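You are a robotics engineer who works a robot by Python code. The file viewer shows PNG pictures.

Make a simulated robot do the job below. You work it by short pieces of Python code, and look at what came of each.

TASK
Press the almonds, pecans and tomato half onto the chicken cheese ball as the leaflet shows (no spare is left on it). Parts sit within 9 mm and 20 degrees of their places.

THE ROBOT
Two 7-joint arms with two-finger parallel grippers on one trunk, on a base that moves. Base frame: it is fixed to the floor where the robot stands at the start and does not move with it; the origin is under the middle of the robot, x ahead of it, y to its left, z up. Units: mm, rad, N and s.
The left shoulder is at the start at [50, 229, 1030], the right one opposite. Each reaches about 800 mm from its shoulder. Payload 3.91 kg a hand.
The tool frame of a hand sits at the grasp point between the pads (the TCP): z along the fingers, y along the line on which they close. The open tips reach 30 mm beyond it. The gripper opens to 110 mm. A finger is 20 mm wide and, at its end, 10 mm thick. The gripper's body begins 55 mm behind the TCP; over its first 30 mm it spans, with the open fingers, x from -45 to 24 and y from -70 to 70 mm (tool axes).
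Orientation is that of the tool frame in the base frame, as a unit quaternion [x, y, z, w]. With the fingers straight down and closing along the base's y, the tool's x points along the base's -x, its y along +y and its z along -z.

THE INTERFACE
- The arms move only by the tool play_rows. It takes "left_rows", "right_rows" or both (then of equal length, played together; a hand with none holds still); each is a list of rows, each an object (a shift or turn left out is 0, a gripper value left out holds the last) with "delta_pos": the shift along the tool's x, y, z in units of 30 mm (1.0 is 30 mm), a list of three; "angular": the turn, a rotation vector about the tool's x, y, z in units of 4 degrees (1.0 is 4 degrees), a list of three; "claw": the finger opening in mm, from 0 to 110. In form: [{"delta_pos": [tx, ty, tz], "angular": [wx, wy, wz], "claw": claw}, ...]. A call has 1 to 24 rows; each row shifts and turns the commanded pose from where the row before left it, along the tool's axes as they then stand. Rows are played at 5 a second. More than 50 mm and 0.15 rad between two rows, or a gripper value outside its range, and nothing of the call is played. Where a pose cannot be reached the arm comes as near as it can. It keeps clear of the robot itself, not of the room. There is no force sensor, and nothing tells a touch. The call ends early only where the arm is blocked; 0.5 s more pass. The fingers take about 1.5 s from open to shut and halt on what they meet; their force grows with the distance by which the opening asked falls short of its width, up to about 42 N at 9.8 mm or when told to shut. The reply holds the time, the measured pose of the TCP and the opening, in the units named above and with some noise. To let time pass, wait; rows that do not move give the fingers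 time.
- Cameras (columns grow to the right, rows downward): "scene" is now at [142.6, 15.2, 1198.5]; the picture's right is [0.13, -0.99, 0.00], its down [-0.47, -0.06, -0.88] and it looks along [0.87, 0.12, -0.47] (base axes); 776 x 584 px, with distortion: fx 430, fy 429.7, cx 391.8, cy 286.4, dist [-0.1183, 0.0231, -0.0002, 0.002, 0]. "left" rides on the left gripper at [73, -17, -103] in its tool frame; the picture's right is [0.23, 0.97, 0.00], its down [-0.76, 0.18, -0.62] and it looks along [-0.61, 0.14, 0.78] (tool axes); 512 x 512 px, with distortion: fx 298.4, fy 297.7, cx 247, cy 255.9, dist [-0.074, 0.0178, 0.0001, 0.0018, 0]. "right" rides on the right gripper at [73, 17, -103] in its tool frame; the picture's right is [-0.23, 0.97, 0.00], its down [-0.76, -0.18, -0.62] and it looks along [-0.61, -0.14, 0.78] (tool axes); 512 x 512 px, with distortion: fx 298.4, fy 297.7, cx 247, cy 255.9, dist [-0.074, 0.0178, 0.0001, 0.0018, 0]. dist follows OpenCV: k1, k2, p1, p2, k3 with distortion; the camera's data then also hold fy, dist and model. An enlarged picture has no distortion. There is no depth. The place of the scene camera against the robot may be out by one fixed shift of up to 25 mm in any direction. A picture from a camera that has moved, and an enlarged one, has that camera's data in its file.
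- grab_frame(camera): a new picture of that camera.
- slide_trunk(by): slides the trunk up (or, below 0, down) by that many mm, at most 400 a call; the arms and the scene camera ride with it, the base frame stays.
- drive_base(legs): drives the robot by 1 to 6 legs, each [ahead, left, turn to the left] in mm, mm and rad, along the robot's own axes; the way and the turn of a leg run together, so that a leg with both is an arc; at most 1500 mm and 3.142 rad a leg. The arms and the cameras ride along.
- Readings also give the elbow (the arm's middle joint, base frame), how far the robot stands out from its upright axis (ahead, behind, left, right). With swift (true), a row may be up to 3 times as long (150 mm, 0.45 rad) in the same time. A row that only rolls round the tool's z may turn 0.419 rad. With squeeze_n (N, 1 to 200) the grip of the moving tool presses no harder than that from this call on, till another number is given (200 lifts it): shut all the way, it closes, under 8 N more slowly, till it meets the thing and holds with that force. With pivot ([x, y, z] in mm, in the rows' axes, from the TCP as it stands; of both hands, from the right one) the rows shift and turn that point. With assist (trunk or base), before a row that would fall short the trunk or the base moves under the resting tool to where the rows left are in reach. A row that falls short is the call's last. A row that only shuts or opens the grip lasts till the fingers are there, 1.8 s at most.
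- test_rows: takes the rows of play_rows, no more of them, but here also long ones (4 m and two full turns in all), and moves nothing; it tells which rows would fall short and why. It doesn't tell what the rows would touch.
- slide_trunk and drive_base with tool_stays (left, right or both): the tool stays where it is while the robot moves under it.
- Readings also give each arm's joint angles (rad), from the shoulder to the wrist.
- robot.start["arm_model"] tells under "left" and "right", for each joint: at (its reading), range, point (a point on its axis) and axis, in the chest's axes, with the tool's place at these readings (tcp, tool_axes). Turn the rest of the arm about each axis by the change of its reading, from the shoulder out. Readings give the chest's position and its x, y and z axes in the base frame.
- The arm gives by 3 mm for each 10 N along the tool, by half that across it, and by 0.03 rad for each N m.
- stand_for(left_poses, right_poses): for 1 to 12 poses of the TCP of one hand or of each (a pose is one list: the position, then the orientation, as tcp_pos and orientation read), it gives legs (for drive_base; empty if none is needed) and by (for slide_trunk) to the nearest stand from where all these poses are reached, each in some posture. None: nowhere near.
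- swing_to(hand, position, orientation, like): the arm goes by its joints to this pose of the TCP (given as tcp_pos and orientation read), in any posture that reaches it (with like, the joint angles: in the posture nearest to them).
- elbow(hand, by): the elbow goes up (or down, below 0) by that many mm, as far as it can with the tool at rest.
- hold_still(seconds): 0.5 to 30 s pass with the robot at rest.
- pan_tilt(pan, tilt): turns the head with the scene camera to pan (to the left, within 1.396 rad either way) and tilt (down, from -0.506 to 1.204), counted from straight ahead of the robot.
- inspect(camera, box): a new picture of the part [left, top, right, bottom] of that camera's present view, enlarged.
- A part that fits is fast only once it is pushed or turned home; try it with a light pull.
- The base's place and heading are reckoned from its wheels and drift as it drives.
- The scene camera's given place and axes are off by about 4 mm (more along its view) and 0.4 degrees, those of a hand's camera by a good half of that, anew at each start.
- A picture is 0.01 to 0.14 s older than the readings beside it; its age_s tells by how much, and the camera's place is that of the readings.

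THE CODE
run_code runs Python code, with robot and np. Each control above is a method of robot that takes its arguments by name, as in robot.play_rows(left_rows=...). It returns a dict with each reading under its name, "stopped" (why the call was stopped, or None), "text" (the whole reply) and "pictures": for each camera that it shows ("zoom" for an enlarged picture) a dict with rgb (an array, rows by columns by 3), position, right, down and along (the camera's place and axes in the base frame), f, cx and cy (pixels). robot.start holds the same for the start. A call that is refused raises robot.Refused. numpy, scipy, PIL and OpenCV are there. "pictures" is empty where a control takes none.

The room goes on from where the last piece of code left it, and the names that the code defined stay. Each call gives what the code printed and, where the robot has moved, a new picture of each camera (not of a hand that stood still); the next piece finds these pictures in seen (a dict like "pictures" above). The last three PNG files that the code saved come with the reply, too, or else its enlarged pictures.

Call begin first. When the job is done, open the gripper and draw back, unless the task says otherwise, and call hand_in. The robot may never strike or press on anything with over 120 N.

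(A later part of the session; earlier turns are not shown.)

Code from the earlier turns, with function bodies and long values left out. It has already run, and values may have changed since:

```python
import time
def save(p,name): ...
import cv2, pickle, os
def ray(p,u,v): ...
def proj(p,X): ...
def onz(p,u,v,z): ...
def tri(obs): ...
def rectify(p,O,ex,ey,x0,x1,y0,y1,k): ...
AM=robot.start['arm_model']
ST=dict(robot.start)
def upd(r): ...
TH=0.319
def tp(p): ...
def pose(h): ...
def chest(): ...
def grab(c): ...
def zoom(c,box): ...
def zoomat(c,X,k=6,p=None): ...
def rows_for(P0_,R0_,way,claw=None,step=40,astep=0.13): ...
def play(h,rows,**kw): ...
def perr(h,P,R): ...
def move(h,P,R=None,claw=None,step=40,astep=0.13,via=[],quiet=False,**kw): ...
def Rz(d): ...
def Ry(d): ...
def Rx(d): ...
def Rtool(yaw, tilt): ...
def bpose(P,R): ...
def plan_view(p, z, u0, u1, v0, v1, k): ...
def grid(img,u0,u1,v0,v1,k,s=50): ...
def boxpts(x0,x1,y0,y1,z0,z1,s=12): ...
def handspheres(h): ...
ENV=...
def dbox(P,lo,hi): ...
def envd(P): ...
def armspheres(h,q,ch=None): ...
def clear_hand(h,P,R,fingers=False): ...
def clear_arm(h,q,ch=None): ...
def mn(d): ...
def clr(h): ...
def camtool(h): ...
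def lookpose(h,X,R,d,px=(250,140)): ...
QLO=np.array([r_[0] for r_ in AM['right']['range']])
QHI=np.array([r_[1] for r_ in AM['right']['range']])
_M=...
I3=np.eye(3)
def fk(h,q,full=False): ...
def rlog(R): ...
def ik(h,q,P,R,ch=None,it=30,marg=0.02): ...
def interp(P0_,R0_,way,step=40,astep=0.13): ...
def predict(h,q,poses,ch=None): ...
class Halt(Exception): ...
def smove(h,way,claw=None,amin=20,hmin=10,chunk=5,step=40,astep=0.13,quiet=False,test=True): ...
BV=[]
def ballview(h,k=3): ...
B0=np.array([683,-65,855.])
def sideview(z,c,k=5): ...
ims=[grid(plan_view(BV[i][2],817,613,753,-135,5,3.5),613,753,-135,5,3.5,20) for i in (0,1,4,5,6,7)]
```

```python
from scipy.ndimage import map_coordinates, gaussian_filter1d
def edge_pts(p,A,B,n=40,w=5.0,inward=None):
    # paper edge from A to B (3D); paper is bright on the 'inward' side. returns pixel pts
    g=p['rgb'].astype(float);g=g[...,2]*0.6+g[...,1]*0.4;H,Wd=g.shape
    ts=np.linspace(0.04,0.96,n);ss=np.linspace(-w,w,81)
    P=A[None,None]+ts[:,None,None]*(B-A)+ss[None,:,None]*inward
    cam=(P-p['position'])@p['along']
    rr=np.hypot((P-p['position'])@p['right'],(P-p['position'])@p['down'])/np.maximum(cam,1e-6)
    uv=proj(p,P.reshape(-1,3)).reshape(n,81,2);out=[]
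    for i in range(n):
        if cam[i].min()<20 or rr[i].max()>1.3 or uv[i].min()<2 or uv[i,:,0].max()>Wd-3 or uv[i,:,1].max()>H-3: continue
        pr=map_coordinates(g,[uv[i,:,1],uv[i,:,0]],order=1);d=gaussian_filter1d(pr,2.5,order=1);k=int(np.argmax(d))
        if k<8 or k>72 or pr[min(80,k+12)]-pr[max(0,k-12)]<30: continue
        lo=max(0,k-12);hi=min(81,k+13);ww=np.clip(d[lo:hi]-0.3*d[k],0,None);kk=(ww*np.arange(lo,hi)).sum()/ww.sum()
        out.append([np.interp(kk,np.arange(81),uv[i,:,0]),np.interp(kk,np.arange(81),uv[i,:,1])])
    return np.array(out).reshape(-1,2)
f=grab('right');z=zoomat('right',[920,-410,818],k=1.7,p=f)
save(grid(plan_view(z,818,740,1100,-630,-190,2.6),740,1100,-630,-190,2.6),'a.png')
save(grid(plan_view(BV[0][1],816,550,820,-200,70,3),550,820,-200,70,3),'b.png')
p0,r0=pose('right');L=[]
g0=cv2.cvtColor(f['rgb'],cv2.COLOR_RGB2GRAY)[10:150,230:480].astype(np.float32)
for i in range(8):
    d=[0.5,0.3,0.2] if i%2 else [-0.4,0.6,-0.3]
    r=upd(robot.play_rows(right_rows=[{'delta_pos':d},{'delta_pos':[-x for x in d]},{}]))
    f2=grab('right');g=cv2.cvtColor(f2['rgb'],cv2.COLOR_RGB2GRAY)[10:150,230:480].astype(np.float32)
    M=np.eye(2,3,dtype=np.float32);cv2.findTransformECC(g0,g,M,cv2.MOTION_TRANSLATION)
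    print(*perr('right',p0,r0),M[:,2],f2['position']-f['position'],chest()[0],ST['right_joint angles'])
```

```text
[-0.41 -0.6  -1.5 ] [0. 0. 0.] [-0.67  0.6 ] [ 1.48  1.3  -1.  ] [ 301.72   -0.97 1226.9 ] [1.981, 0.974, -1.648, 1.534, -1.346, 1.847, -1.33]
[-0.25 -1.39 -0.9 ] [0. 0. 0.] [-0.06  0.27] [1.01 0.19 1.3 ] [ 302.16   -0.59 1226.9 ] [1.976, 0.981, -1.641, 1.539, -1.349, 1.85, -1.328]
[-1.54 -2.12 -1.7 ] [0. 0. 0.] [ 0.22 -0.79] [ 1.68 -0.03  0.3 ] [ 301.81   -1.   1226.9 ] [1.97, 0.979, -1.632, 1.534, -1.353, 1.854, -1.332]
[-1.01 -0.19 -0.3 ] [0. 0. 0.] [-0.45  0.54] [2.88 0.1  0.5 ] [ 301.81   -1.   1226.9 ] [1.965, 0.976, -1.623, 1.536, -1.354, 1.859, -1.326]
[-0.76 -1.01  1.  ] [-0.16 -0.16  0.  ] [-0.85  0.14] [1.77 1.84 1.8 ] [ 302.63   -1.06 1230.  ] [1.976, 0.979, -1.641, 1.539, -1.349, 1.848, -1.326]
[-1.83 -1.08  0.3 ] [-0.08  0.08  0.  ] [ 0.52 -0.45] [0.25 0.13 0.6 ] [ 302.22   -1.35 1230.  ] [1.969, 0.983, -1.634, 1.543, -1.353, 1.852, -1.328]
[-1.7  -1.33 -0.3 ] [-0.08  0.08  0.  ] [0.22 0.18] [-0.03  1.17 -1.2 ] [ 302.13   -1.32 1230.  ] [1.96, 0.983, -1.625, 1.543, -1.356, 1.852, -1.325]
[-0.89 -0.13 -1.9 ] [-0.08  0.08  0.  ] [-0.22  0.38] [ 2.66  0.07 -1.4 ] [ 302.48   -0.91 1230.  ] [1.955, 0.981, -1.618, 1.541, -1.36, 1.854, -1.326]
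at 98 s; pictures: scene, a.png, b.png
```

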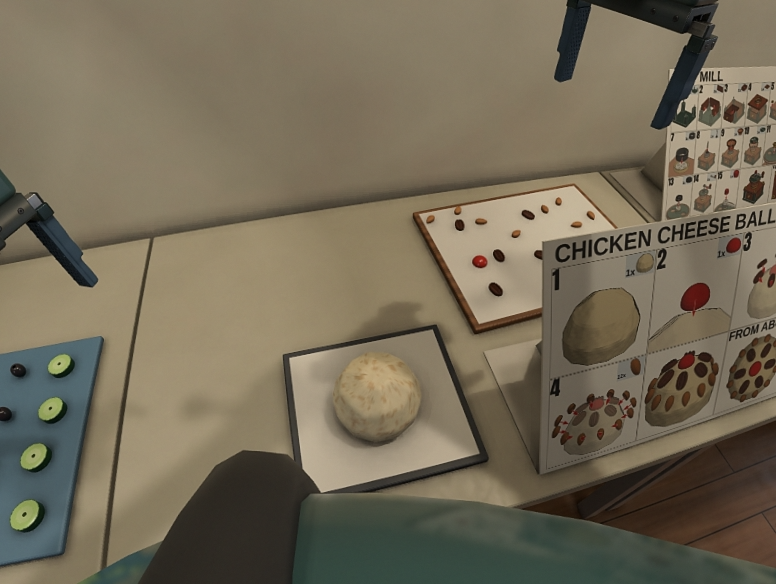

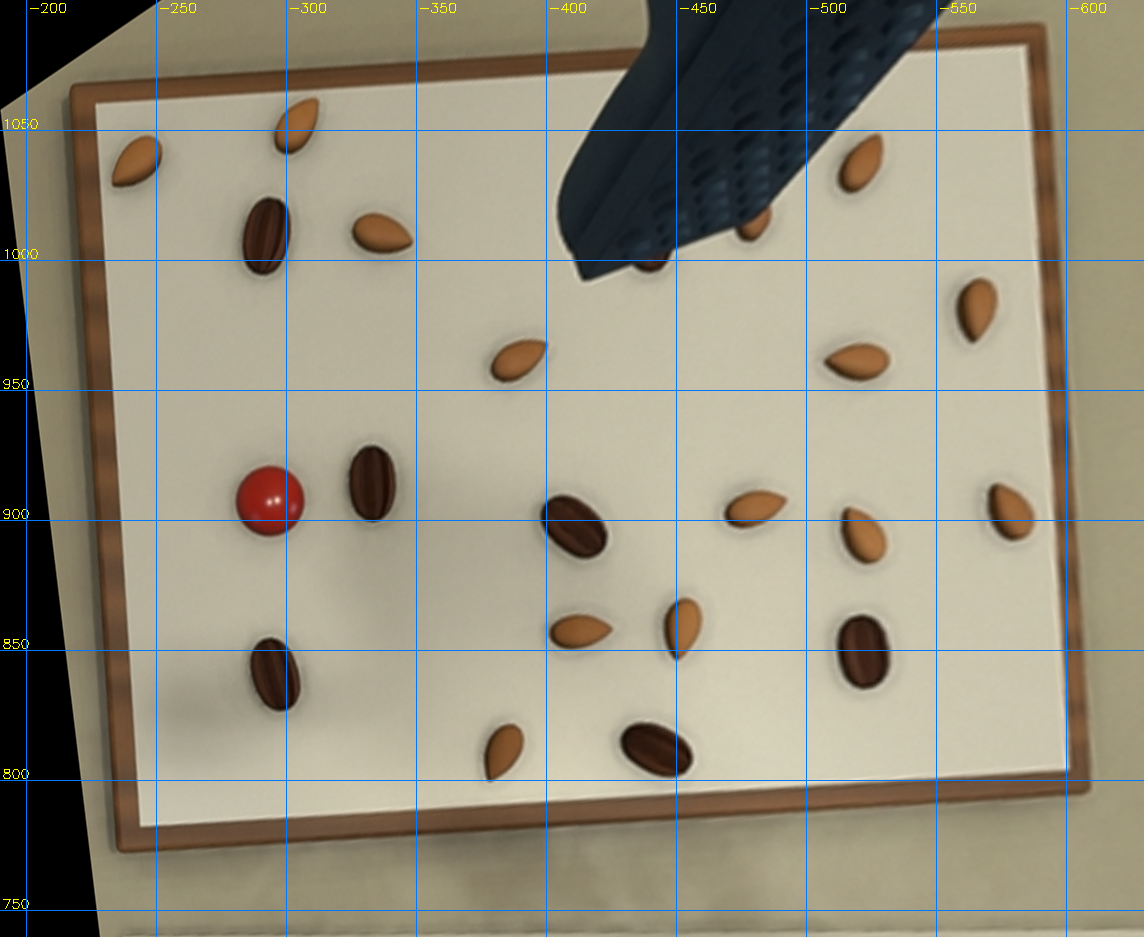

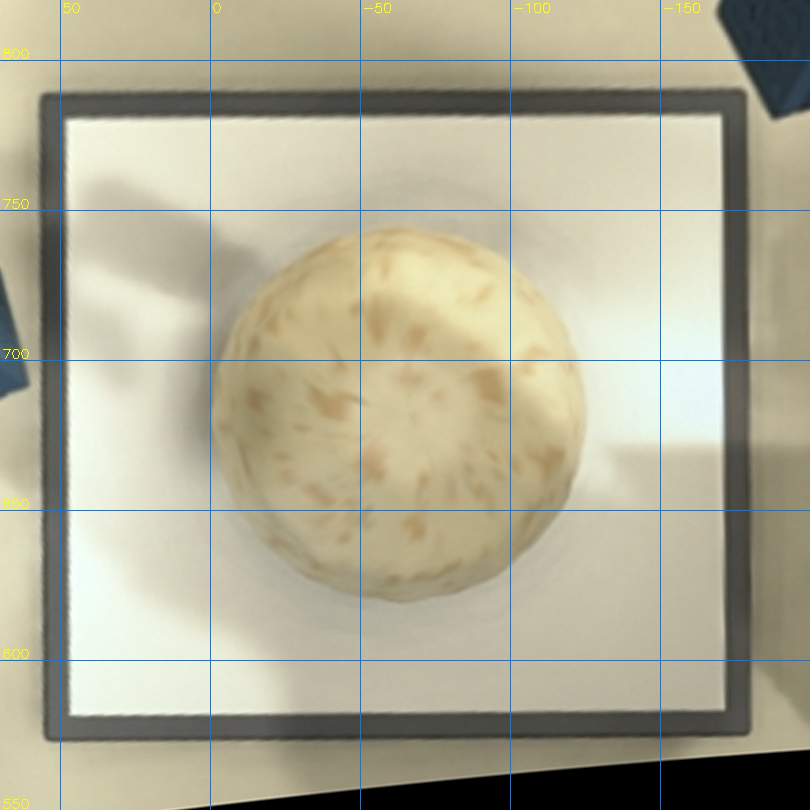

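```python
def rotv(a,d):
    K=np.array([[0,-a[2],a[1]],[a[2],0,-a[0]],[-a[1],a[0],0]]);d=np.asarray(d)[...,None,None]
    return I3+np.sin(d)*K+(1-np.cos(d))*(K@K)
def ang_about(a,v,w):
    v=v-(v@a)[...,None]*a;w=w-(w@a)[...,None]*a
    return np.arctan2(np.cross(v,w)@a,(v*w).sum(-1))
def dec3(R,a1,a2,a3):
    w=R@a3;c=w@a1-(a1@a2)*(a2@a3);A_=a1@a3-(a1@a2)*(a2@a3);B_=a1@np.cross(a2,a3)
    ph=np.arctan2(B_,A_);dl=np.arccos(np.clip(c/np.hypot(A_,B_),-1,1));out=[]
    for s_ in(1,-1):
        d2=ph+s_*dl;R2=rotv(a2,d2);d1=ang_about(a1,R2@a3,w)
        R3=np.swapaxes(rotv(a1,d1)@R2,-1,-2)@R;d3=ang_about(a3,np.broadcast_to(a2,w.shape),R3@a2)
        out.append(np.stack([d1,d2,d3],-1))
    return out
def wrapq(q,lo,hi):
    m=(lo+hi)/2;return (q-m+np.pi)%(2*np.pi)-np.pi+m
_T={}
for h in AM:
    pt,ax,at,tc,TA=_M[h];q4=np.linspace(0.2,2.513,200);w=pt[3]+rotv(ax[3],q4-at[3])@(pt[5]-pt[3])
    _T[h]=(q4,np.linalg.norm(w-pt[1],axis=1))
print(_T['right'][1][[0,5,10,20,40,-1]])
SW=np.radians(np.arange(-180,180,6.))
def allik(h,P,R,ch):
    c,A=ch;pt,ax,at,tc,TA=_M[h];Pc=A.T@(P-c);Rc=A.T@R@TA.T
    w=Pc+Rc@(pt[5]-tc);d=w-pt[1];D=np.linalg.norm(d);q4s,Ds=_T[h];k0=int(np.argmax(Ds))
    if D>Ds[k0] or D<Ds[-1]: return None
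    q4=np.interp(-D,-Ds[k0:],q4s[k0:]);R4=rotv(ax[3],q4-at[3]);w0=pt[3]+R4@(pt[5]-pt[3])-pt[1];e0=pt[3]-pt[1]
    def frame(d,e):
        x=d/np.linalg.norm(d);y=e-x*(e@x);y/=np.linalg.norm(y);return np.stack([x,y,np.cross(x,y)],1)
    Rs=rotv(d/D,SW*(1 if h=='right' else -1))@frame(d,np.array([0,0,1.]))@frame(w0,e0).T  # swivel 0 = elbow up, + = outward
    E=(pt[1]+Rs@e0)@A.T+c;Rw=np.swapaxes(Rs@R4,-1,-2)@Rc
    Q=[np.c_[s+at[:3],np.full(len(SW),q4),ww+at[4:]] for s in dec3(Rs,*ax[:3]) for ww in dec3(Rw,*ax[4:])]
    Q=wrapq(np.vstack(Q),QLO,QHI);mg=np.minimum(Q-QLO,QHI-Q).min(1)
    return Q,mg,np.tile(E,(4,1)),np.tile(SW,4),A@pt[1]+c,A@w+c
_t1=np.linspace(0,1,7)[:,None];_t2=np.linspace(0.14,1,7)[:,None]
def best_ik(h,P,R,ch,mg0=0.1,cl0=30,swr=(0,125)):
    o=allik(h,P,R,ch)
    if o is None: return None
    Q,mg,E,sw,S,Wp=o;ok=(mg>mg0)&(Q[:,3]>0.45)&(sw>=np.radians(swr[0]))&(sw<=np.radians(swr[1]))&(Q[:,2]<0)
    if not ok.any(): return None
    Q,mg,E,sw=Q[ok],mg[ok],E[ok],sw[ok]
    pts=np.concatenate([S+(E[:,None]-S)*_t1,E[:,None]+(Wp-E[:,None])*_t2],1);rad=np.r_[np.full(7,62.),56-16*_t2[:,0]]
    cl=(np.min(list(envd(pts.reshape(-1,3)).values()),0).reshape(len(Q),-1)-rad).min(1)
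    ok=cl>cl0
    if not ok.any(): return None
    return Q[ok],mg[ok],cl[ok],np.degrees(sw[ok])
p,r=pose('right');o=best_ik('right',p,r,chest());k=np.argmin(np.abs(o[0]-ST['right_joint angles']).sum(1));print(o[0][k],o[3][k],ST['right_joint angles'])
def unit(v): return np.array(v,float)/np.linalg.norm(v)
def grasp_local(t,s,c=1.0):
    # tool pose in the part frame (a,b,n)
    tr=np.radians(t);xp=np.array([np.cos(tr),0,np.sin(tr)]);z=np.array([np.sin(tr),0,-np.cos(tr)]);x=xp*s
    at_=abs(tr);hh=2.5
    mid=(min(hh/max(np.tan(at_),1e-6),20*np.cos(at_))-hh*np.tan(at_))/2;sg=1 if t>=0 else -1
    K=np.array([-sg*mid,0,c]);tip=K+sg*10*xp
    return tip-30*z,np.stack([x,np.cross(z,x),z],1)
def flat(u,v,ang,z=818.): return np.array([u,v,z]),Rz(ang)
BC=np.array([685.,-65,816])
def seat(kind,phi):
    r,z,sl={'alm':(52.6,37.5,67),'pec':(32,63.5,35),'tom':(0,74,0)}[kind]
    return BC+Rz(phi)@np.array([r,0,z]),Rz(phi)@Ry(sl)
def comp(F,G): return F[0]+F[1]@G[0],F[1]@G[1]
ALM={1:(1038,-243,133),2:(1051,-303,-37),3:(1010,-336,-105),4:(961,-389,-58),5:(1019,-481,-10),6:(1037,-521,-32),7:(982,-565,175),8:(961,-521,90),9:(904,-480,-73),10:(894,-522,32),11:(903,-578,28),12:(857,-412,-86),13:(859,-452,170),14:(811,-383,152)}
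PEC={1:(840,-296,12),2:(914,-333,0),3:(1009,-292,-8),4:(898,-410,48),5:(812,-442,68),6:(849,-522,5),7:(1009,-439,10)}
ENV['wall']=1135.;ENV['ball']=np.array([685,-65,832.]);ENV['tz']=818.
for phi in (-135,-105,-75,-45):
    print(phi,[(t,s,mn(clear_hand('right',*comp(seat('alm',phi),grasp_local(t,s))))) for t in(35,45,55) for s in(1,-1)])
print([(t,s,mn(clear_hand('right',*comp(seat('pec',-90),grasp_local(t,s))))) for t in(0,15,25,35) for s in(1,-1)])
print([(t,s,mn(clear_hand('right',*comp(flat(900,0,0),grasp_local(t,s))))) for t in(35,40,45,50,55) for s in(1,-1)])
```

```text
[610.91 610.04 608.65 604.34 589.63 226.83]
[ 1.89  0.98 -1.53  1.54 -1.39  1.89 -1.32] 96.00000000000001 [1.955, 0.981, -1.618, 1.541, -1.36, 1.854, -1.326]
-135 [(35, 1, ('leaf', 18.9)), (35, -1, ('leaf', 18.9)), (45, 1, ('leaf', 31.8)), (45, -1, ('leaf', 31.8)), (55, 1, ('leaf', 46.6)), (55, -1, ('leaf', 46.6))]
-105 [(35, 1, ('leaf', -24.4)), (35, -1, ('leaf', -23.0)), (45, 1, ('leaf', -20.7)), (45, -1, ('leaf', -5.8)), (55, 1, ('leaf', -7.4)), (55, -1, ('leaf', 23.7))]
-75 [(35, 1, ('leaf', -3.1)), (35, -1, ('leaf', -3.1)), (45, 1, ('leaf', -4.6)), (45, -1, ('leaf', -4.6)), (55, 1, ('leaf', 21.0)), (55, -1, ('leaf', 21.0))]
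-45 [(35, 1, ('ball', 70.5)), (35, -1, ('ball', 72.0)), (45, 1, ('ball', 63.5)), (45, -1, ('leaf', 66.3)), (55, 1, ('ball', 55.4)), (55, -1, ('ball', 59.8))]
[(0, 1, ('leaf', -33.8)), (0, -1, ('leaf', -33.8)), (15, 1, ('leaf', -4.4)), (15, -1, ('leaf', 12.6)), (25, 1, ('leaf', 7.1)), (25, -1, ('leaf', 48.6)), (35, 1, ('leaf', 29.2)), (35, -1, ('ball', 73.2))]
[(35, 1, ('table', 50.0)), (35, -1, ('ball', 45.3)), (40, 1, ('table', 43.0)), (40, -1, ('ball', 36.4)), (45, 1, ('table', 35.6)), (45, -1, ('ball', 28.8)), (50, 1, ('table', 28.1)), (50, -1, ('table', 16.7)), (55, 1, ('table', 20.3)), (55, -1, ('table', 3.1))]
at 98 s; pictures: none, as the robot has not moved
```

```python
for h in('right','left'):
  for phi in (-105,-75):
    print(h,phi,[(t,s,mn(clear_hand(h,*comp(seat('alm',phi),grasp_local(t,s))))[1]) for t in(50,55,60,65) for s in(1,-1)])
def mkch(u,v,hd,z): return np.array([u,v,z],float),Rz(hd)
def feas(h,F,opts,ch,hcl=18):
    out=[]
    for t,s in opts:
        P,R=comp(F,grasp_local(t,s))
        if allik(h,P,R,ch) is None: continue
        d=clear_hand(h,P,R)
        if min(d.values())<hcl: continue
        o=best_ik(h,P,R,ch)
        if o is not None and len(set(o[3]))>=3: out.append((t,s))
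    return out
both=lambda ts:[(t,s) for t in ts for s in(1,-1)]
t0=time.time();res=[]
for hd,u in[(0,360),(30,335),(45,315),(60,300)]:
  for v in(-50,-150,-250):
    for z in(1200,1270):
        ch=mkch(u,v,hd,z)
        pa=[k for k,a in ALM.items() if feas('right',flat(*a),both([0,25,45,-25,-45]),ch)]
        da=[k for k,a in ALM.items() if feas('right',flat(*a),both([45]),ch)]
        pp=[k for k,a in PEC.items() if feas('right',flat(*a),both([25,-25]),ch)]
        sa=[f for f in range(-165,180,30) if not feas('right',seat('alm',f),both([45,58]),ch)]
        sp=[f for f in range(-150,180,60) if not feas('right',seat('pec',f),both([25]),ch)]
        print(hd,u,v,z,'alm any',len(pa),'direct',da,'pec',pp,'bad seats',sa,sp)
print(time.time()-t0)
```

```text
right -105 [(50, 1, -16.3), (50, -1, 8.2), (55, 1, -7.4), (55, -1, 23.7), (60, 1, 2.8), (60, -1, 40.1), (65, 1, 13.7), (65, -1, 52.0)]
right -75 [(50, 1, 6.1), (50, -1, 6.1), (55, 1, 21.0), (55, -1, 21.0), (60, 1, 31.5), (60, -1, 37.8), (65, 1, 29.1), (65, -1, 52.0)]
left -105 [(50, 1, -11.5), (50, -1, 8.2), (55, 1, -7.9), (55, -1, 23.7), (60, 1, -4.7), (60, -1, 40.1), (65, 1, 4.0), (65, -1, 52.0)]
left -75 [(50, 1, 6.1), (50, -1, 6.1), (55, 1, 21.0), (55, -1, 21.0), (60, 1, 37.8), (60, -1, 37.8), (65, 1, 46.3), (65, -1, 52.0)]
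0 360 -50 1200 alm any 1 direct [] pec [1, 3] bad seats [-105, -75, -45] [-90]
0 360 -50 1270 alm any 4 direct [] pec [1, 3, 4, 7] bad seats [-105, -75] [-90]
0 360 -150 1200 alm any 3 direct [] pec [1, 3, 4] bad seats [-105, -75, 45, 75, 105, 135, 165] [90]
0 360 -150 1270 alm any 8 direct [] pec [1, 3, 4, 5, 6, 7] bad seats [-105, -75, 45, 75, 105, 135] [90]
0 360 -250 1200 alm any 9 direct [] pec [1, 3, 5, 7] bad seats [-165, -135, -105, -75, -45, -15, 15, 45, 75, 105, 135, 165] [-150, -90, -30, 30, 90, 150]
0 360 -250 1270 alm any 10 direct [] pec [2, 4, 5, 6, 7] bad seats [-165, -135, -105, -75, -45, -15, 15, 45, 75, 105, 135, 165] [-150, -90, -30, 30, 90, 150]
30 335 -50 1200 alm any 12 direct [5] pec [1, 2, 3, 4, 5, 7] bad seats [-165, -135, -105, -75, -45, 165] [-150, -90]
30 335 -50 1270 alm any 14 direct [2, 4, 5, 6, 14] pec [1, 2, 3, 4, 6, 7] bad seats [-165, -135, -105, -75] [-150, -90]
30 335 -150 1200 alm any 14 direct [2, 4, 12] pec [1, 2, 3, 4, 5, 6, 7] bad seats [-135, -105, -75] [-90]
30 335 -150 1270 alm any 14 direct [2, 4, 5, 6, 9, 12, 14] pec [1, 2, 3, 4, 5, 6, 7] bad seats [-135, -105, -75] [-90]
30 335 -250 1200 alm any 14 direct [2, 4, 9, 12, 13, 14] pec [1, 2, 3, 4, 5, 7] bad seats [-105, -75] []
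30 335 -250 1270 alm any 14 direct [2, 4, 5, 6, 9, 12, 13, 14] pec [1, 2, 3, 4, 5, 6, 7] bad seats [-105, -75] []
45 315 -50 1200 alm any 14 direct [3, 4, 5, 6, 9, 12, 14] pec [1, 2, 3, 4, 5, 6, 7] bad seats [-165, -135, -105, -75, 165] [-150, -90, 150]
45 315 -50 1270 alm any 13 direct [2, 4, 5, 6, 14] pec [1, 2, 3, 4, 5, 6] bad seats [-165, -135, -105, -75] [-150, -90, 150]
45 315 -150 1200 alm any 14 direct [2, 5, 6, 9, 12, 14] pec [1, 2, 3, 4, 5, 6, 7] bad seats [-165, -135, -105, -75] [-150, -90]
45 315 -150 1270 alm any 14 direct [2, 4, 5, 6, 9, 12, 14] pec [1, 2, 3, 4, 5, 7] bad seats [-135, -105, -75] [-90]
45 315 -250 1200 alm any 14 direct [2, 4, 5, 6, 13, 14] pec [1, 2, 3, 4, 5, 6, 7] bad seats [-135, -105, -75] [-90]
45 315 -250 1270 alm any 14 direct [2, 4, 5, 6, 9, 12, 13, 14] pec [1, 2, 3, 4, 5, 6, 7] bad seats [-135, -105, -75] []
60 300 -50 1200 alm any 11 direct [2, 3, 4, 9, 12] pec [1, 2, 3, 4, 5, 7] bad seats [-165, -135, -105, -75, 135, 165] [-150, -90, -30, 90, 150]
60 300 -50 1270 alm any 9 direct [2, 3, 4, 6, 12] pec [1, 2, 3, 4, 5] bad seats [-165, -135, -105, 165] [-150, -90, 150]
60 300 -150 1200 alm any 14 direct [2, 3, 4, 5, 6, 9, 12, 13, 14] pec [1, 2, 3, 4, 5, 6, 7] bad seats [-165, -135, -105, -75, 165] [-150, -90, 150]
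60 300 -150 1270 alm any 10 direct [2, 3, 9, 14] pec [1, 2, 3, 4, 5, 7] bad seats [-165, -135, -105] [-150, -90]
60 300 -250 1200 alm any 14 direct [2, 3, 4, 5, 6, 9, 12, 13, 14] pec [1, 2, 3, 4, 5, 6, 7] bad seats [-135, -105, -75] [-90]
60 300 -250 1270 alm any 14 direct [2, 4, 5, 9, 12, 13, 14] pec [1, 2, 3, 4, 5, 6, 7] bad seats [-135, -105, -75] [-90]
42.30957221984863
at 98 s; pictures: none, as the robot has not moved
```

```python
for hd,u in[(25,320),(35,305),(45,300)]:
  for v in(-200,-250,-300):
    for z in(1275,):
        ch=mkch(u,v,hd,z)
        pa=[k for k,a in ALM.items() if feas('right',flat(*a),both([0,25,45,-25,-45]),ch)]
        da=[k for k,a in ALM.items() if feas('right',flat(*a),both([45]),ch)]
        pp=[k for k,a in PEC.items() if feas('right',flat(*a),both([25,-25]),ch)]
        sa=[f for f in range(-165,180,30) if not feas('right',seat('alm',f),both([45,57]),ch)]
        sp=[f for f in range(-150,180,60) if not feas('right',seat('pec',f),both([25]),ch)]
        sl=[(f,feas('left',seat('alm',f),both([55,62]),ch)) for f in (-105,-75)]
        print(hd,u,v,z,'any',len(pa),'direct',da,'pec',pp,'bad',sa,sp,sl)
```

```text
25 320 -200 1275 any 13 direct [2, 4, 5, 6, 9, 12, 14] pec [1, 2, 3, 4, 5, 6, 7] bad [-135, -105, -75] [] [(-105, [(55, -1), (62, -1)]), (-75, [(62, 1), (62, -1)])]
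25 320 -250 1275 any 13 direct [2, 4, 5, 6, 9, 12, 14] pec [1, 2, 3, 4, 5, 6, 7] bad [-105, -75] [] [(-105, [(55, -1), (62, -1)]), (-75, [(62, 1), (62, -1)])]
25 320 -300 1275 any 12 direct [4, 5, 6, 9, 12, 14] pec [1, 2, 3, 4, 5, 6, 7] bad [-105, -75, 45, 75, 105, 135] [] [(-105, [(55, -1), (62, -1)]), (-75, [(62, 1), (62, -1)])]
35 305 -200 1275 any 14 direct [2, 4, 5, 6, 9, 12, 14] pec [1, 2, 3, 4, 5, 6, 7] bad [-135, -105, -75] [] [(-105, [(62, -1)]), (-75, [])]
35 305 -250 1275 any 13 direct [2, 4, 5, 6, 9, 12, 14] pec [1, 2, 3, 4, 5, 6, 7] bad [-135, -105, -75] [] [(-105, [(55, -1), (62, -1)]), (-75, [(62, 1), (62, -1)])]
35 305 -300 1275 any 13 direct [2, 4, 5, 6, 9, 12, 14] pec [1, 2, 3, 4, 5, 6, 7] bad [-105, -75] [] [(-105, [(55, -1), (62, -1)]), (-75, [(62, 1), (62, -1)])]
45 300 -200 1275 any 14 direct [2, 4, 5, 6, 9, 12, 14] pec [1, 2, 3, 4, 5, 6, 7] bad [-135, -105, -75] [] [(-105, []), (-75, [])]
45 300 -250 1275 any 14 direct [2, 4, 5, 6, 9, 12, 13, 14] pec [1, 2, 3, 4, 5, 6, 7] bad [-135, -105, -75] [] [(-105, []), (-75, [])]
45 300 -300 1275 any 14 direct [2, 4, 5, 6, 9, 12, 13, 14] pec [1, 2, 3, 4, 5, 6, 7] bad [-135, -105, -75] [] [(-105, [(55, -1), (62, -1)]), (-75, [])]
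at 98 s; pictures: none, as the robot has not moved
```

```python
r=upd(robot.slide_trunk(by=45));print(pose('left')[0],pose('right')[0],chest()[0])
r=upd(robot.drive_base(legs=[[3,-255,0],[0,0,0.513]]));print(r['text'])
upd(robot.pan_tilt(pan=-0.35,tilt=0.85))
print(pose('left')[0],pose('right')[0],chest())
```

```text
[ 682.55  229.31 1144.7 ] [ 781.05 -331.47 1240.9 ] [ 302.6    -0.21 1272.3 ]
time_s: 106.6
left_tcp_pos: [549.5, 260.3, 1146.5]
left_orientation: [0.673, 0.734, -0.061, 0.063]
left_opening: 109.8
left_joint angles: [1.702, 1.061, -1.522, 2.03, 1.862, -1.618, -1.115]
left_elbow: [262.9, 376.0, 1293.3]
right_tcp_pos: [951.1, -141.2, 1239.2]
right_orientation: [0.3, 0.954, -0.003, -0.001]
right_opening: 110.0
right_joint angles: [1.984, 0.979, -1.653, 1.538, -1.344, 1.845, -1.33]
right_elbow: [825.7, -402.1, 1346.0]
trunk travel left (down, up): [-492.0, 11.0]
robot x, y, heading: [371.4, -145.9, 0.621]
stands out: [545.0, 295.0, 552.0, 538.0]
chest position: [369.6, -145.5, 1271.9]
chest axes: [[0.8132, 0.582, 0.0], [-0.582, 0.8132, 0.0], [0.0, 0.0, 1.0]]
head pan, tilt: [-0.25, 0.85]
stopped in leg 2: the robot was blocked (the scanner: something stands in the base's way); the commanded pose is now the measured one
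[ 603.41   74.84 1146.5 ] [ 858.83 -432.36 1239.2 ] (array([ 305.32, -254.07, 1271.9 ]), array([[ 0.95, -0.3 ,  0.  ],
       [ 0.3 ,  0.95,  0.  ],
       [ 0.  ,  0.  ,  1.  ]]))
at 108 s; pictures: scene, right, left
```

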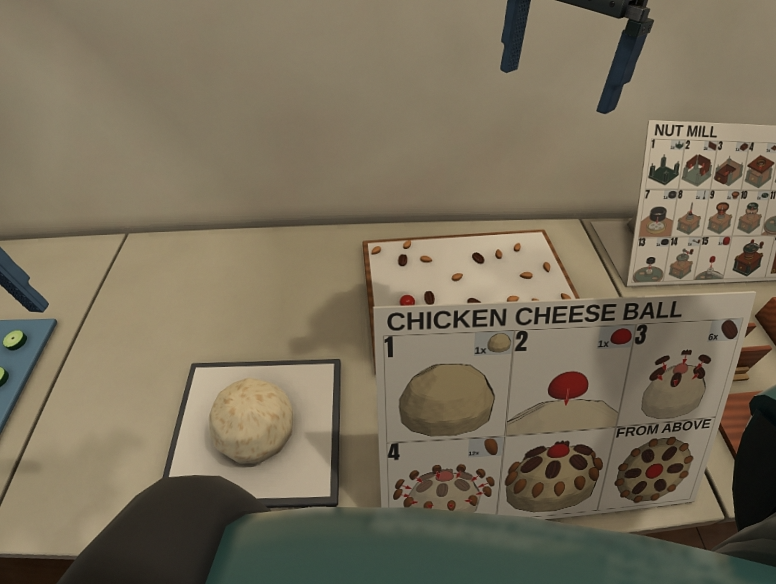

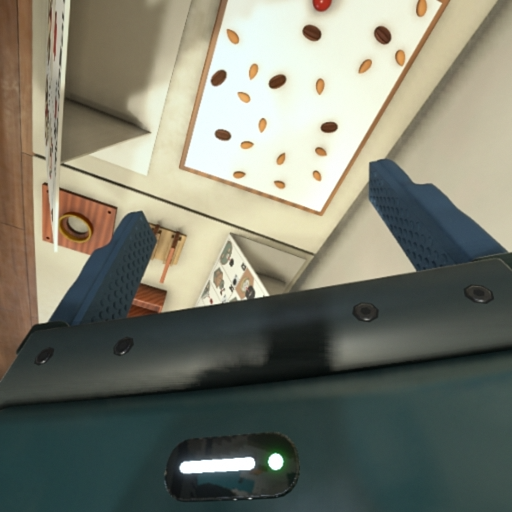

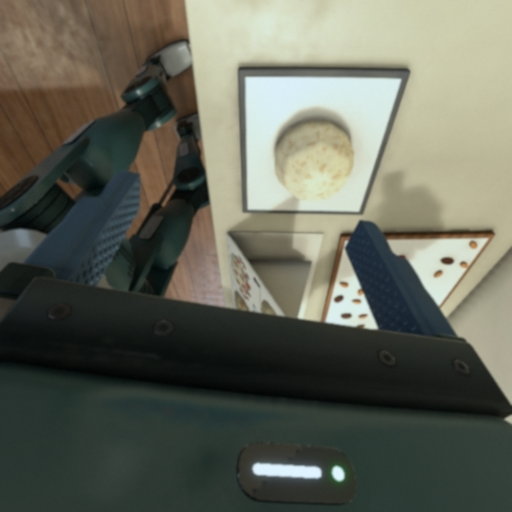

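```python
smove('left',[([560,120,1130],Rtool(255,10)),([515,100,1050],Rtool(262,20))])
f=grab('left');z=zoom('left',[120,60,400,340]);print(f['position'])
save(cv2.resize(z['rgb'],None,fx=1.6,fy=1.6),'a.png')
for P,R in [([1030,-550,850],Rtool(0,0)),([1000,-400,850],Rtool(0,0)),([950,-400,850],Rtool(0,0)),([1030,-300,850],Rtool(0,0))]:
    r=robot.stand_for(right_poses=[bpose(P,R)]); print(P,r['text'].replace('\n',' | '))
```

```text
left err [-0.68  1.    1.2 ] [ 0.14  0.01 -0.24] q [1.45, 1.44, -1.604, 2.227, 1.798, -1.349, -1.279] open 109.8 minarm 370.5 ('arm', ('table', 370.5), 'hand', ('ball', 274.7))
[ 512.55  206.26 1121.9 ]
[1030, -550, 850] legs: [[0.0, 0.0, 0.524]] | by: -200.0
[1000, -400, 850] legs: [[0.0, 0.0, 0.524]] | by: -200.0
[950, -400, 850] legs: [[0.0, 0.0, 0.262]] | by: -200.0
[1030, -300, 850] legs: [[0.0, 0.0, 1.047]] | by: -200.0
at 109 s; pictures: scene, left, a.png
```

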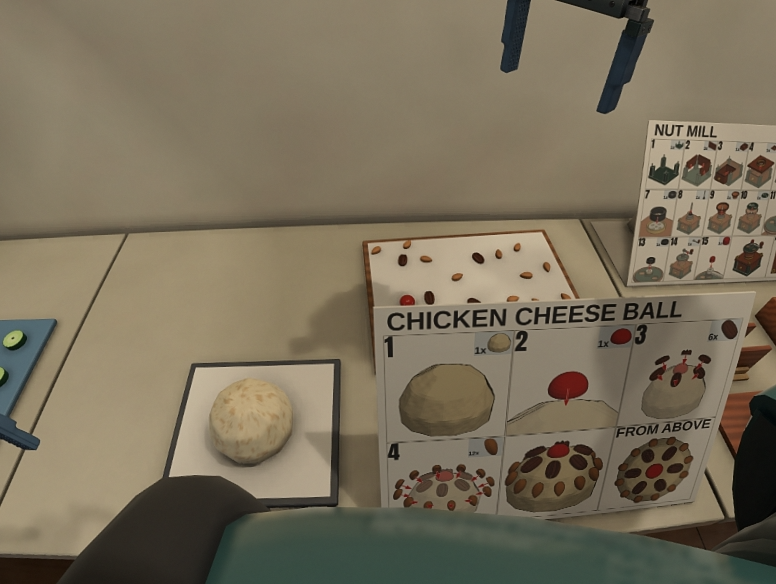

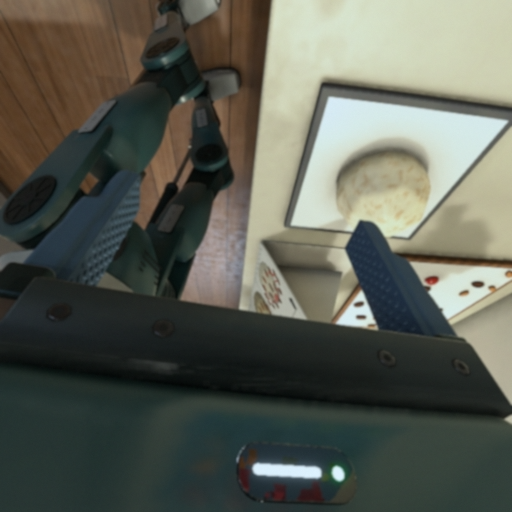

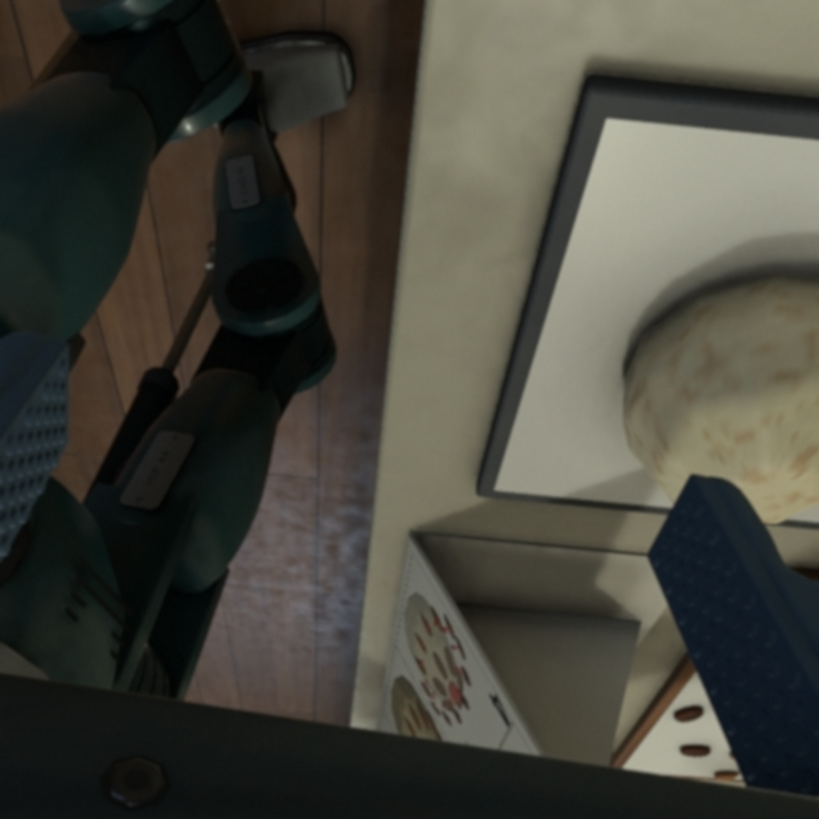

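```python
smove('right',[([680,-600,1230],Rtool(235,0)),([560,-640,1200],Rtool(175,15))])
f=grab('right');save(cv2.resize(f['rgb'],None,fx=1.6,fy=1.6),'a.png');print(f['position'])
```

```text
Traceback (most recent call last):
  File "code30", line 2, in <module>
    smove('right',[([680,-600,1230],Rtool(235,0)),([560,-640,1200],Rtool(175,15))])
    ~~~~~^^^^^^^^^^^^^^^^^^^^^^^^^^^^^^^^^^^^^^^^^^^^^^^^^^^^^^^^^^^^^^^^^^^^^^^^^^
  File "code19", line 52, in smove
    if 'every row' not in t['text']: raise Halt(t['text']+f' mine {wa} {we:.3f}')
                                     ^^^^^^^^^^^^^^^^^^^^^^^^^^^^^^^^^^^^^^^^^^^^
Halt: right hand would fall short: row 8, 9, 10, 11, 12, 13, 14, 15, 16, 17, 18, 19 (row 8: joint 6 at its end (1 is at the shoulder); short by 18.0 mm and 0.087 rad; another posture of the arm reaches the last pose; with assist the robot looks for a place from which the rows are in reach) mine ('gus', 201.5) 0.103
at 109 s; pictures: scene
```

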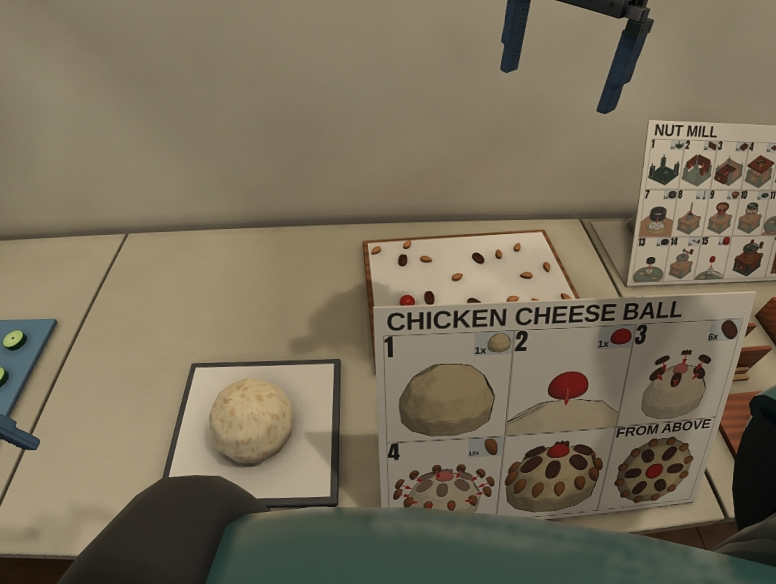

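```python
smove('right',[([700,-600,1200],Rtool(235,0)),([560,-800,1170],Rtool(150,0))])
f=grab('right');print(f['position'])
save(grid(plan_view(f,0,-500,800,-1100,200,0.7),-500,800,-1100,200,0.7,100),'a.png')
```

```text
right err [0.5  1.32 2.9 ] [ 0.21 -0.09  0.02] q [1.414, 2.447, -1.253, 1.93, -1.377, 1.728, 0.344] open 110.0 minarm 269.0 ('arm', ('leaf', 269.0), 'hand', ('leaf', 195.9))
[ 615.6  -850.58 1275.5 ]
at 114 s; pictures: scene, right, a.png
```

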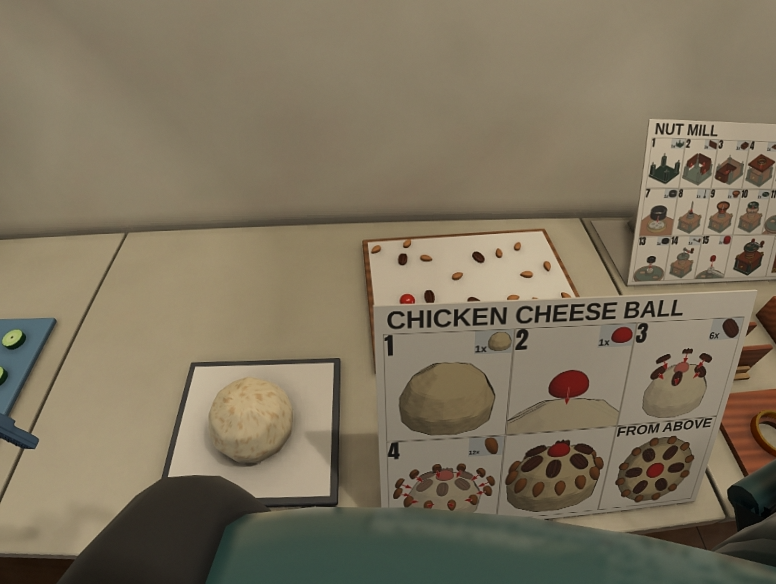

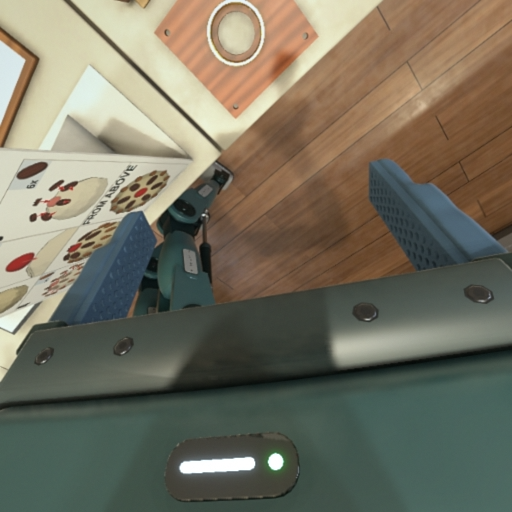

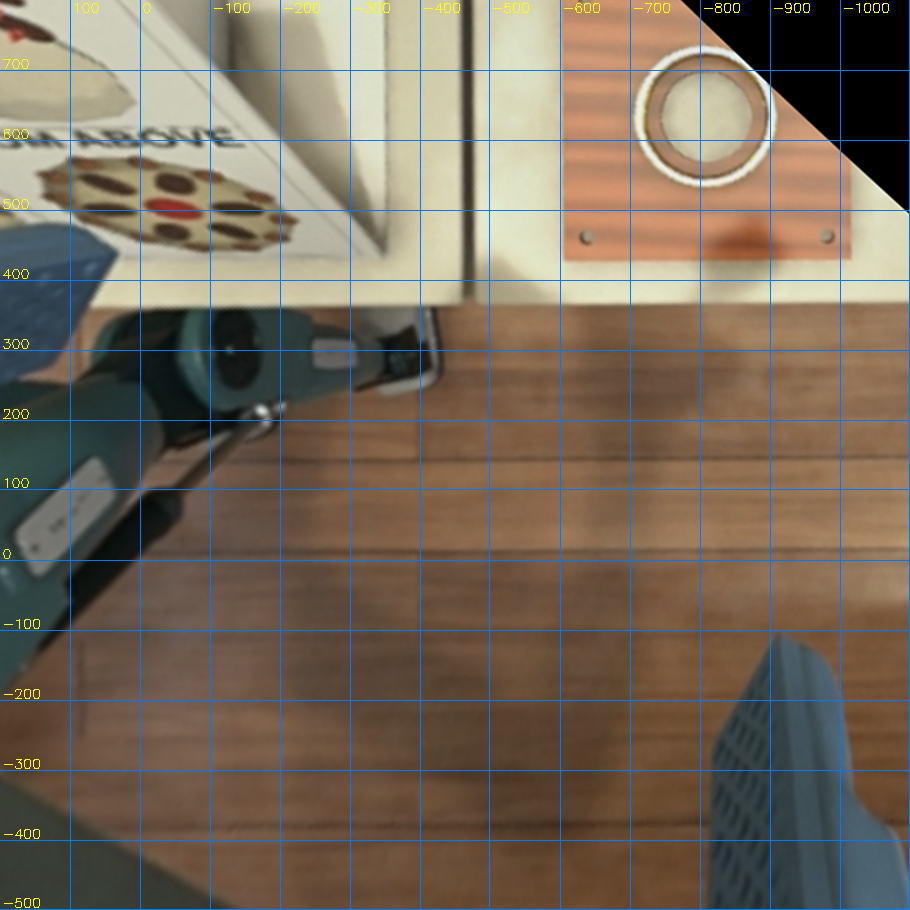

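```python
smove('right',[([700,-600,1200],Rtool(235,0)),([820,-450,1220],Rtool(300,0))])
smove('left',[([560,120,1150],Rtool(255,10))])
r=upd(robot.drive_base(legs=[[0,0,0.26]]));print(r['stopped'],r['robot x, y, heading'])
print(pose('left')[0],pose('right')[0],chest())
```

```text
right err [-1.34 -1.63 -3.9 ] [-0.68  0.26 -0.01] q [1.552, 1.105, -1.148, 1.772, -1.496, 1.981, -1.11] open 110.0 minarm 154.7 ('arm', ('leaf', 154.7), 'hand', ('leaf', 206.2))
left err [ 0.4   1.27 -1.3 ] [-0.58  0.25  0.29] q [1.546, 1.265, -1.335, 2.1, 1.85, -1.703, -1.257] open 109.8 minarm 390.7 ('arm', ('gus', 390.7), 'hand', ('ball', 350.3))
stopped in leg 1: the robot was blocked (the scanner: something stands in the base's way); the commanded pose is now the measured one [371.4, -145.9, 0.622]
[ 559.87  121.23 1148.3 ] [ 819.86 -450.24 1216.7 ] (array([ 305.61, -255.75, 1274.6 ]), array([[ 0.95, -0.3 ,  0.  ],
       [ 0.3 ,  0.95,  0.  ],
       [ 0.  ,  0.  ,  1.  ]]))
at 122 s; pictures: scene, right, left
```

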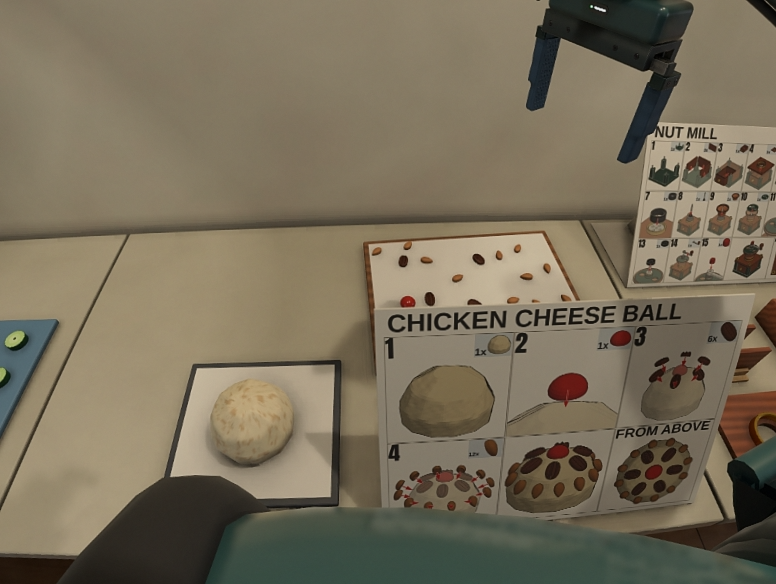

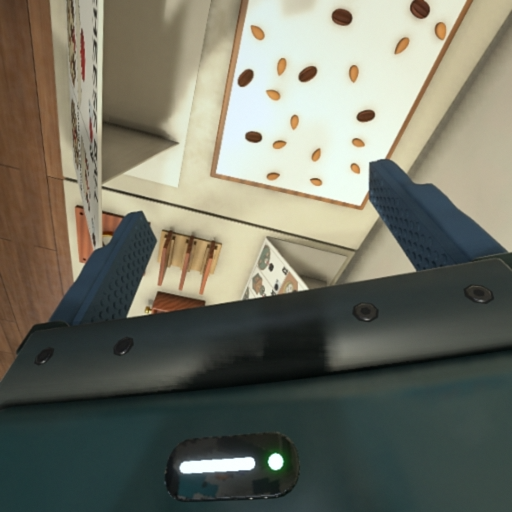

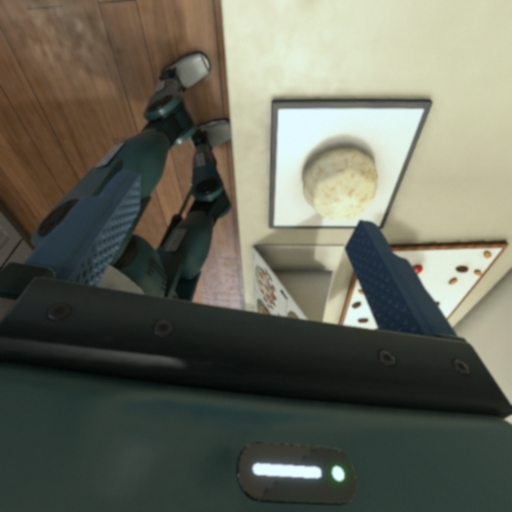

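```python
def drive_uv(du,dv,dh=0):
    hd=ST['robot x, y, heading'][2]-TH;c,s=np.cos(hd),np.sin(hd);legs=[]
    if du or dv: legs.append([float(c*du+s*dv),float(-s*du+c*dv),0])
    if dh: legs.append([0,0,float(np.radians(dh))])
    r=upd(robot.drive_base(legs=legs));c_,A=chest();print(r['stopped'],c_,np.degrees(np.arctan2(A[1,0],A[0,0])))
    return r
drive_uv(-40,-15,23)
print(pose('left')[0],pose('right')[0])
```

```text
None [ 264.95 -269.81 1274.9 ] 40.27841477420317
[ 352.84  174.55 1146.9 ] [ 815.2  -251.03 1215.6 ]
at 124 s; pictures: scene, right, left
```

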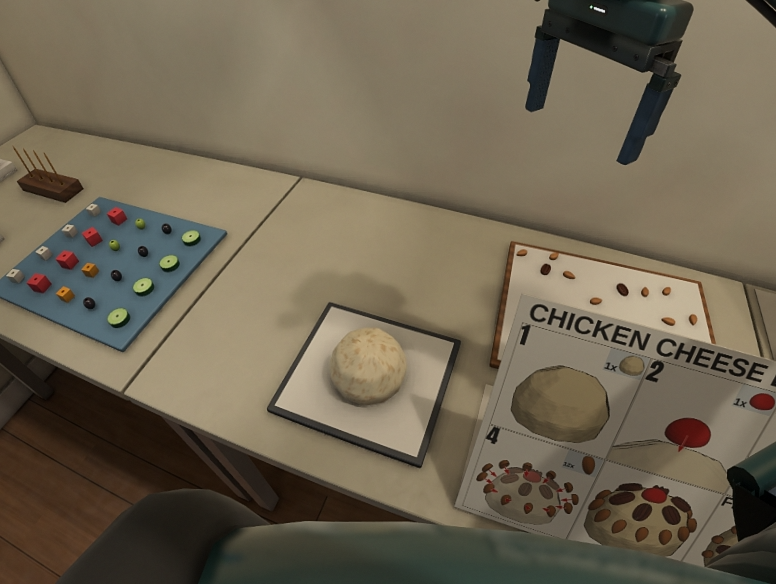

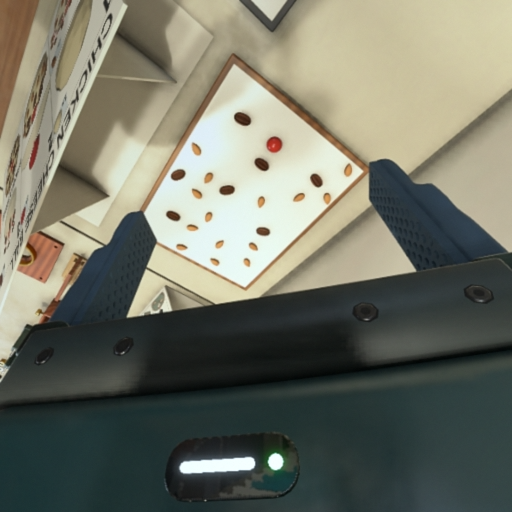

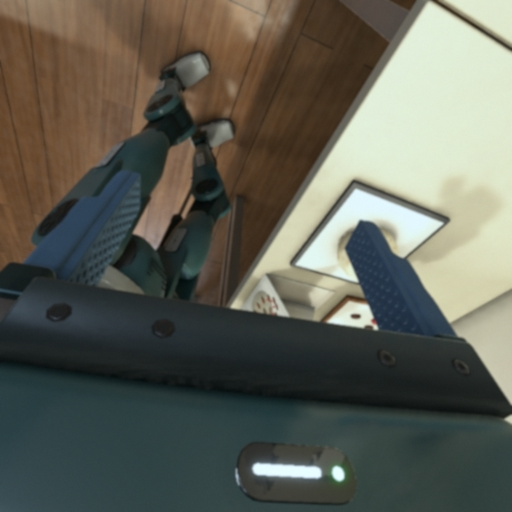

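```python
drive_uv(30,0,0)
ch=chest()
pa=[k for k,a in ALM.items() if feas('right',flat(*a),both([0,25,45,-25,-45]),ch)]
da=[k for k,a in ALM.items() if feas('right',flat(*a),both([45]),ch)]
pp=[k for k,a in PEC.items() if feas('right',flat(*a),both([25,-25]),ch)]
print('any',pa,'direct',da,'pec',pp)
for f in range(-165,180,30): print(f,feas('right',seat('alm',f),both([35,45,55]),ch),'| L',feas('left',seat('alm',f),both([45,55,62]),ch))
for f in range(-150,180,60): print(f,feas('right',seat('pec',f),both([15,25,35]),ch))
for k,a in PEC.items(): print(k,feas('right',flat(*a),both([15,25,35,-15,-25,-35]),ch))
for k,a in ALM.items(): print(k,feas('right',flat(*a),both([45,25,0,-25,-45]),ch))
```

```text
stopped in leg 1: the robot was blocked (the scanner: something stands in the base's way); the commanded pose is now the measured one [ 264.76 -269.43 1274.9 ] 40.30883445194309
any [2, 3, 4, 5, 6, 7, 8, 9, 10, 11, 12, 13, 14] direct [2, 4, 5, 6, 9, 12, 14] pec [1, 2, 3, 4, 5, 6, 7]
-165 [(35, 1), (35, -1), (45, 1), (45, -1), (55, 1), (55, -1)] | L [(45, 1), (45, -1), (55, 1), (55, -1), (62, 1), (62, -1)]
-135 [] | L [(45, 1), (45, -1), (55, 1), (55, -1), (62, 1), (62, -1)]
-105 [] | L [(62, -1)]
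-75 [] | L []
-45 [(35, 1), (35, -1), (45, 1), (45, -1), (55, 1), (55, -1)] | L []
-15 [(35, 1), (35, -1), (45, 1), (45, -1), (55, 1), (55, -1)] | L []
15 [(45, 1), (45, -1), (55, 1), (55, -1)] | L []
45 [(45, 1), (45, -1), (55, 1), (55, -1)] | L []
75 [(45, 1), (45, -1), (55, 1), (55, -1)] | L [(62, 1), (62, -1)]
105 [(35, 1), (35, -1), (45, 1), (45, -1), (55, 1), (55, -1)] | L [(45, 1), (45, -1), (55, 1), (55, -1), (62, 1), (62, -1)]
135 [(35, 1), (35, -1), (45, 1), (45, -1), (55, 1), (55, -1)] | L [(45, 1), (45, -1), (55, 1), (55, -1), (62, 1), (62, -1)]
165 [(35, 1), (35, -1), (45, 1), (45, -1), (55, 1), (55, -1)] | L [(45, 1), (45, -1), (55, 1), (55, -1), (62, 1), (62, -1)]
-150 [(15, 1), (15, -1), (25, 1), (25, -1), (35, 1), (35, -1)]
-90 [(25, -1), (35, 1), (35, -1)]
-30 [(15, 1), (15, -1), (25, 1), (25, -1), (35, 1), (35, -1)]
30 [(15, 1), (15, -1), (25, 1), (25, -1), (35, 1), (35, -1)]
90 [(15, 1), (15, -1), (25, 1), (25, -1), (35, 1), (35, -1)]
150 [(15, 1), (15, -1), (25, 1), (25, -1), (35, 1), (35, -1)]
1 [(-15, 1), (-15, -1), (-25, 1), (-25, -1), (-35, 1), (-35, -1)]
2 [(15, 1), (15, -1), (25, 1), (25, -1), (-15, 1), (-15, -1)]
3 [(15, 1), (15, -1), (25, 1), (25, -1), (35, 1), (35, -1)]
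4 [(15, 1), (15, -1), (25, 1), (25, -1), (-15, 1), (-15, -1), (-25, 1), (-25, -1), (-35, 1), (-35, -1)]
5 [(-15, 1), (-15, -1), (-25, 1), (-25, -1), (-35, 1), (-35, -1)]
6 [(-15, 1), (-15, -1), (-25, 1), (-25, -1), (-35, 1), (-35, -1)]
7 [(15, 1), (15, -1), (25, 1), (25, -1), (35, 1), (35, -1)]
1 []
2 [(45, 1), (45, -1)]
3 [(-25, 1), (-25, -1), (-45, 1), (-45, -1)]
4 [(45, 1), (45, -1), (25, 1), (25, -1), (0, 1), (0, -1)]
5 [(45, 1), (45, -1), (25, 1), (25, -1)]
6 [(45, 1), (45, -1), (25, 1), (25, -1)]
7 [(0, 1), (0, -1), (-25, 1), (-25, -1)]
8 [(25, 1), (25, -1), (0, 1), (0, -1), (-25, 1), (-25, -1), (-45, 1), (-45, -1)]
9 [(45, 1), (45, -1), (25, 1), (25, -1), (0, 1), (0, -1), (-25, 1), (-25, -1)]
10 [(25, 1), (25, -1), (0, 1), (0, -1), (-25, 1), (-25, -1)]
11 [(25, 1), (25, -1), (0, 1), (0, -1), (-25, 1), (-25, -1)]
12 [(45, 1), (45, -1), (25, 1), (25, -1), (0, 1), (0, -1), (-25, 1), (-25, -1), (-45, 1), (-45, -1)]
13 [(25, 1), (25, -1), (0, 1), (0, -1)]
14 [(45, 1), (45, -1), (25, 1), (25, -1)]
at 126 s; pictures: scene
```

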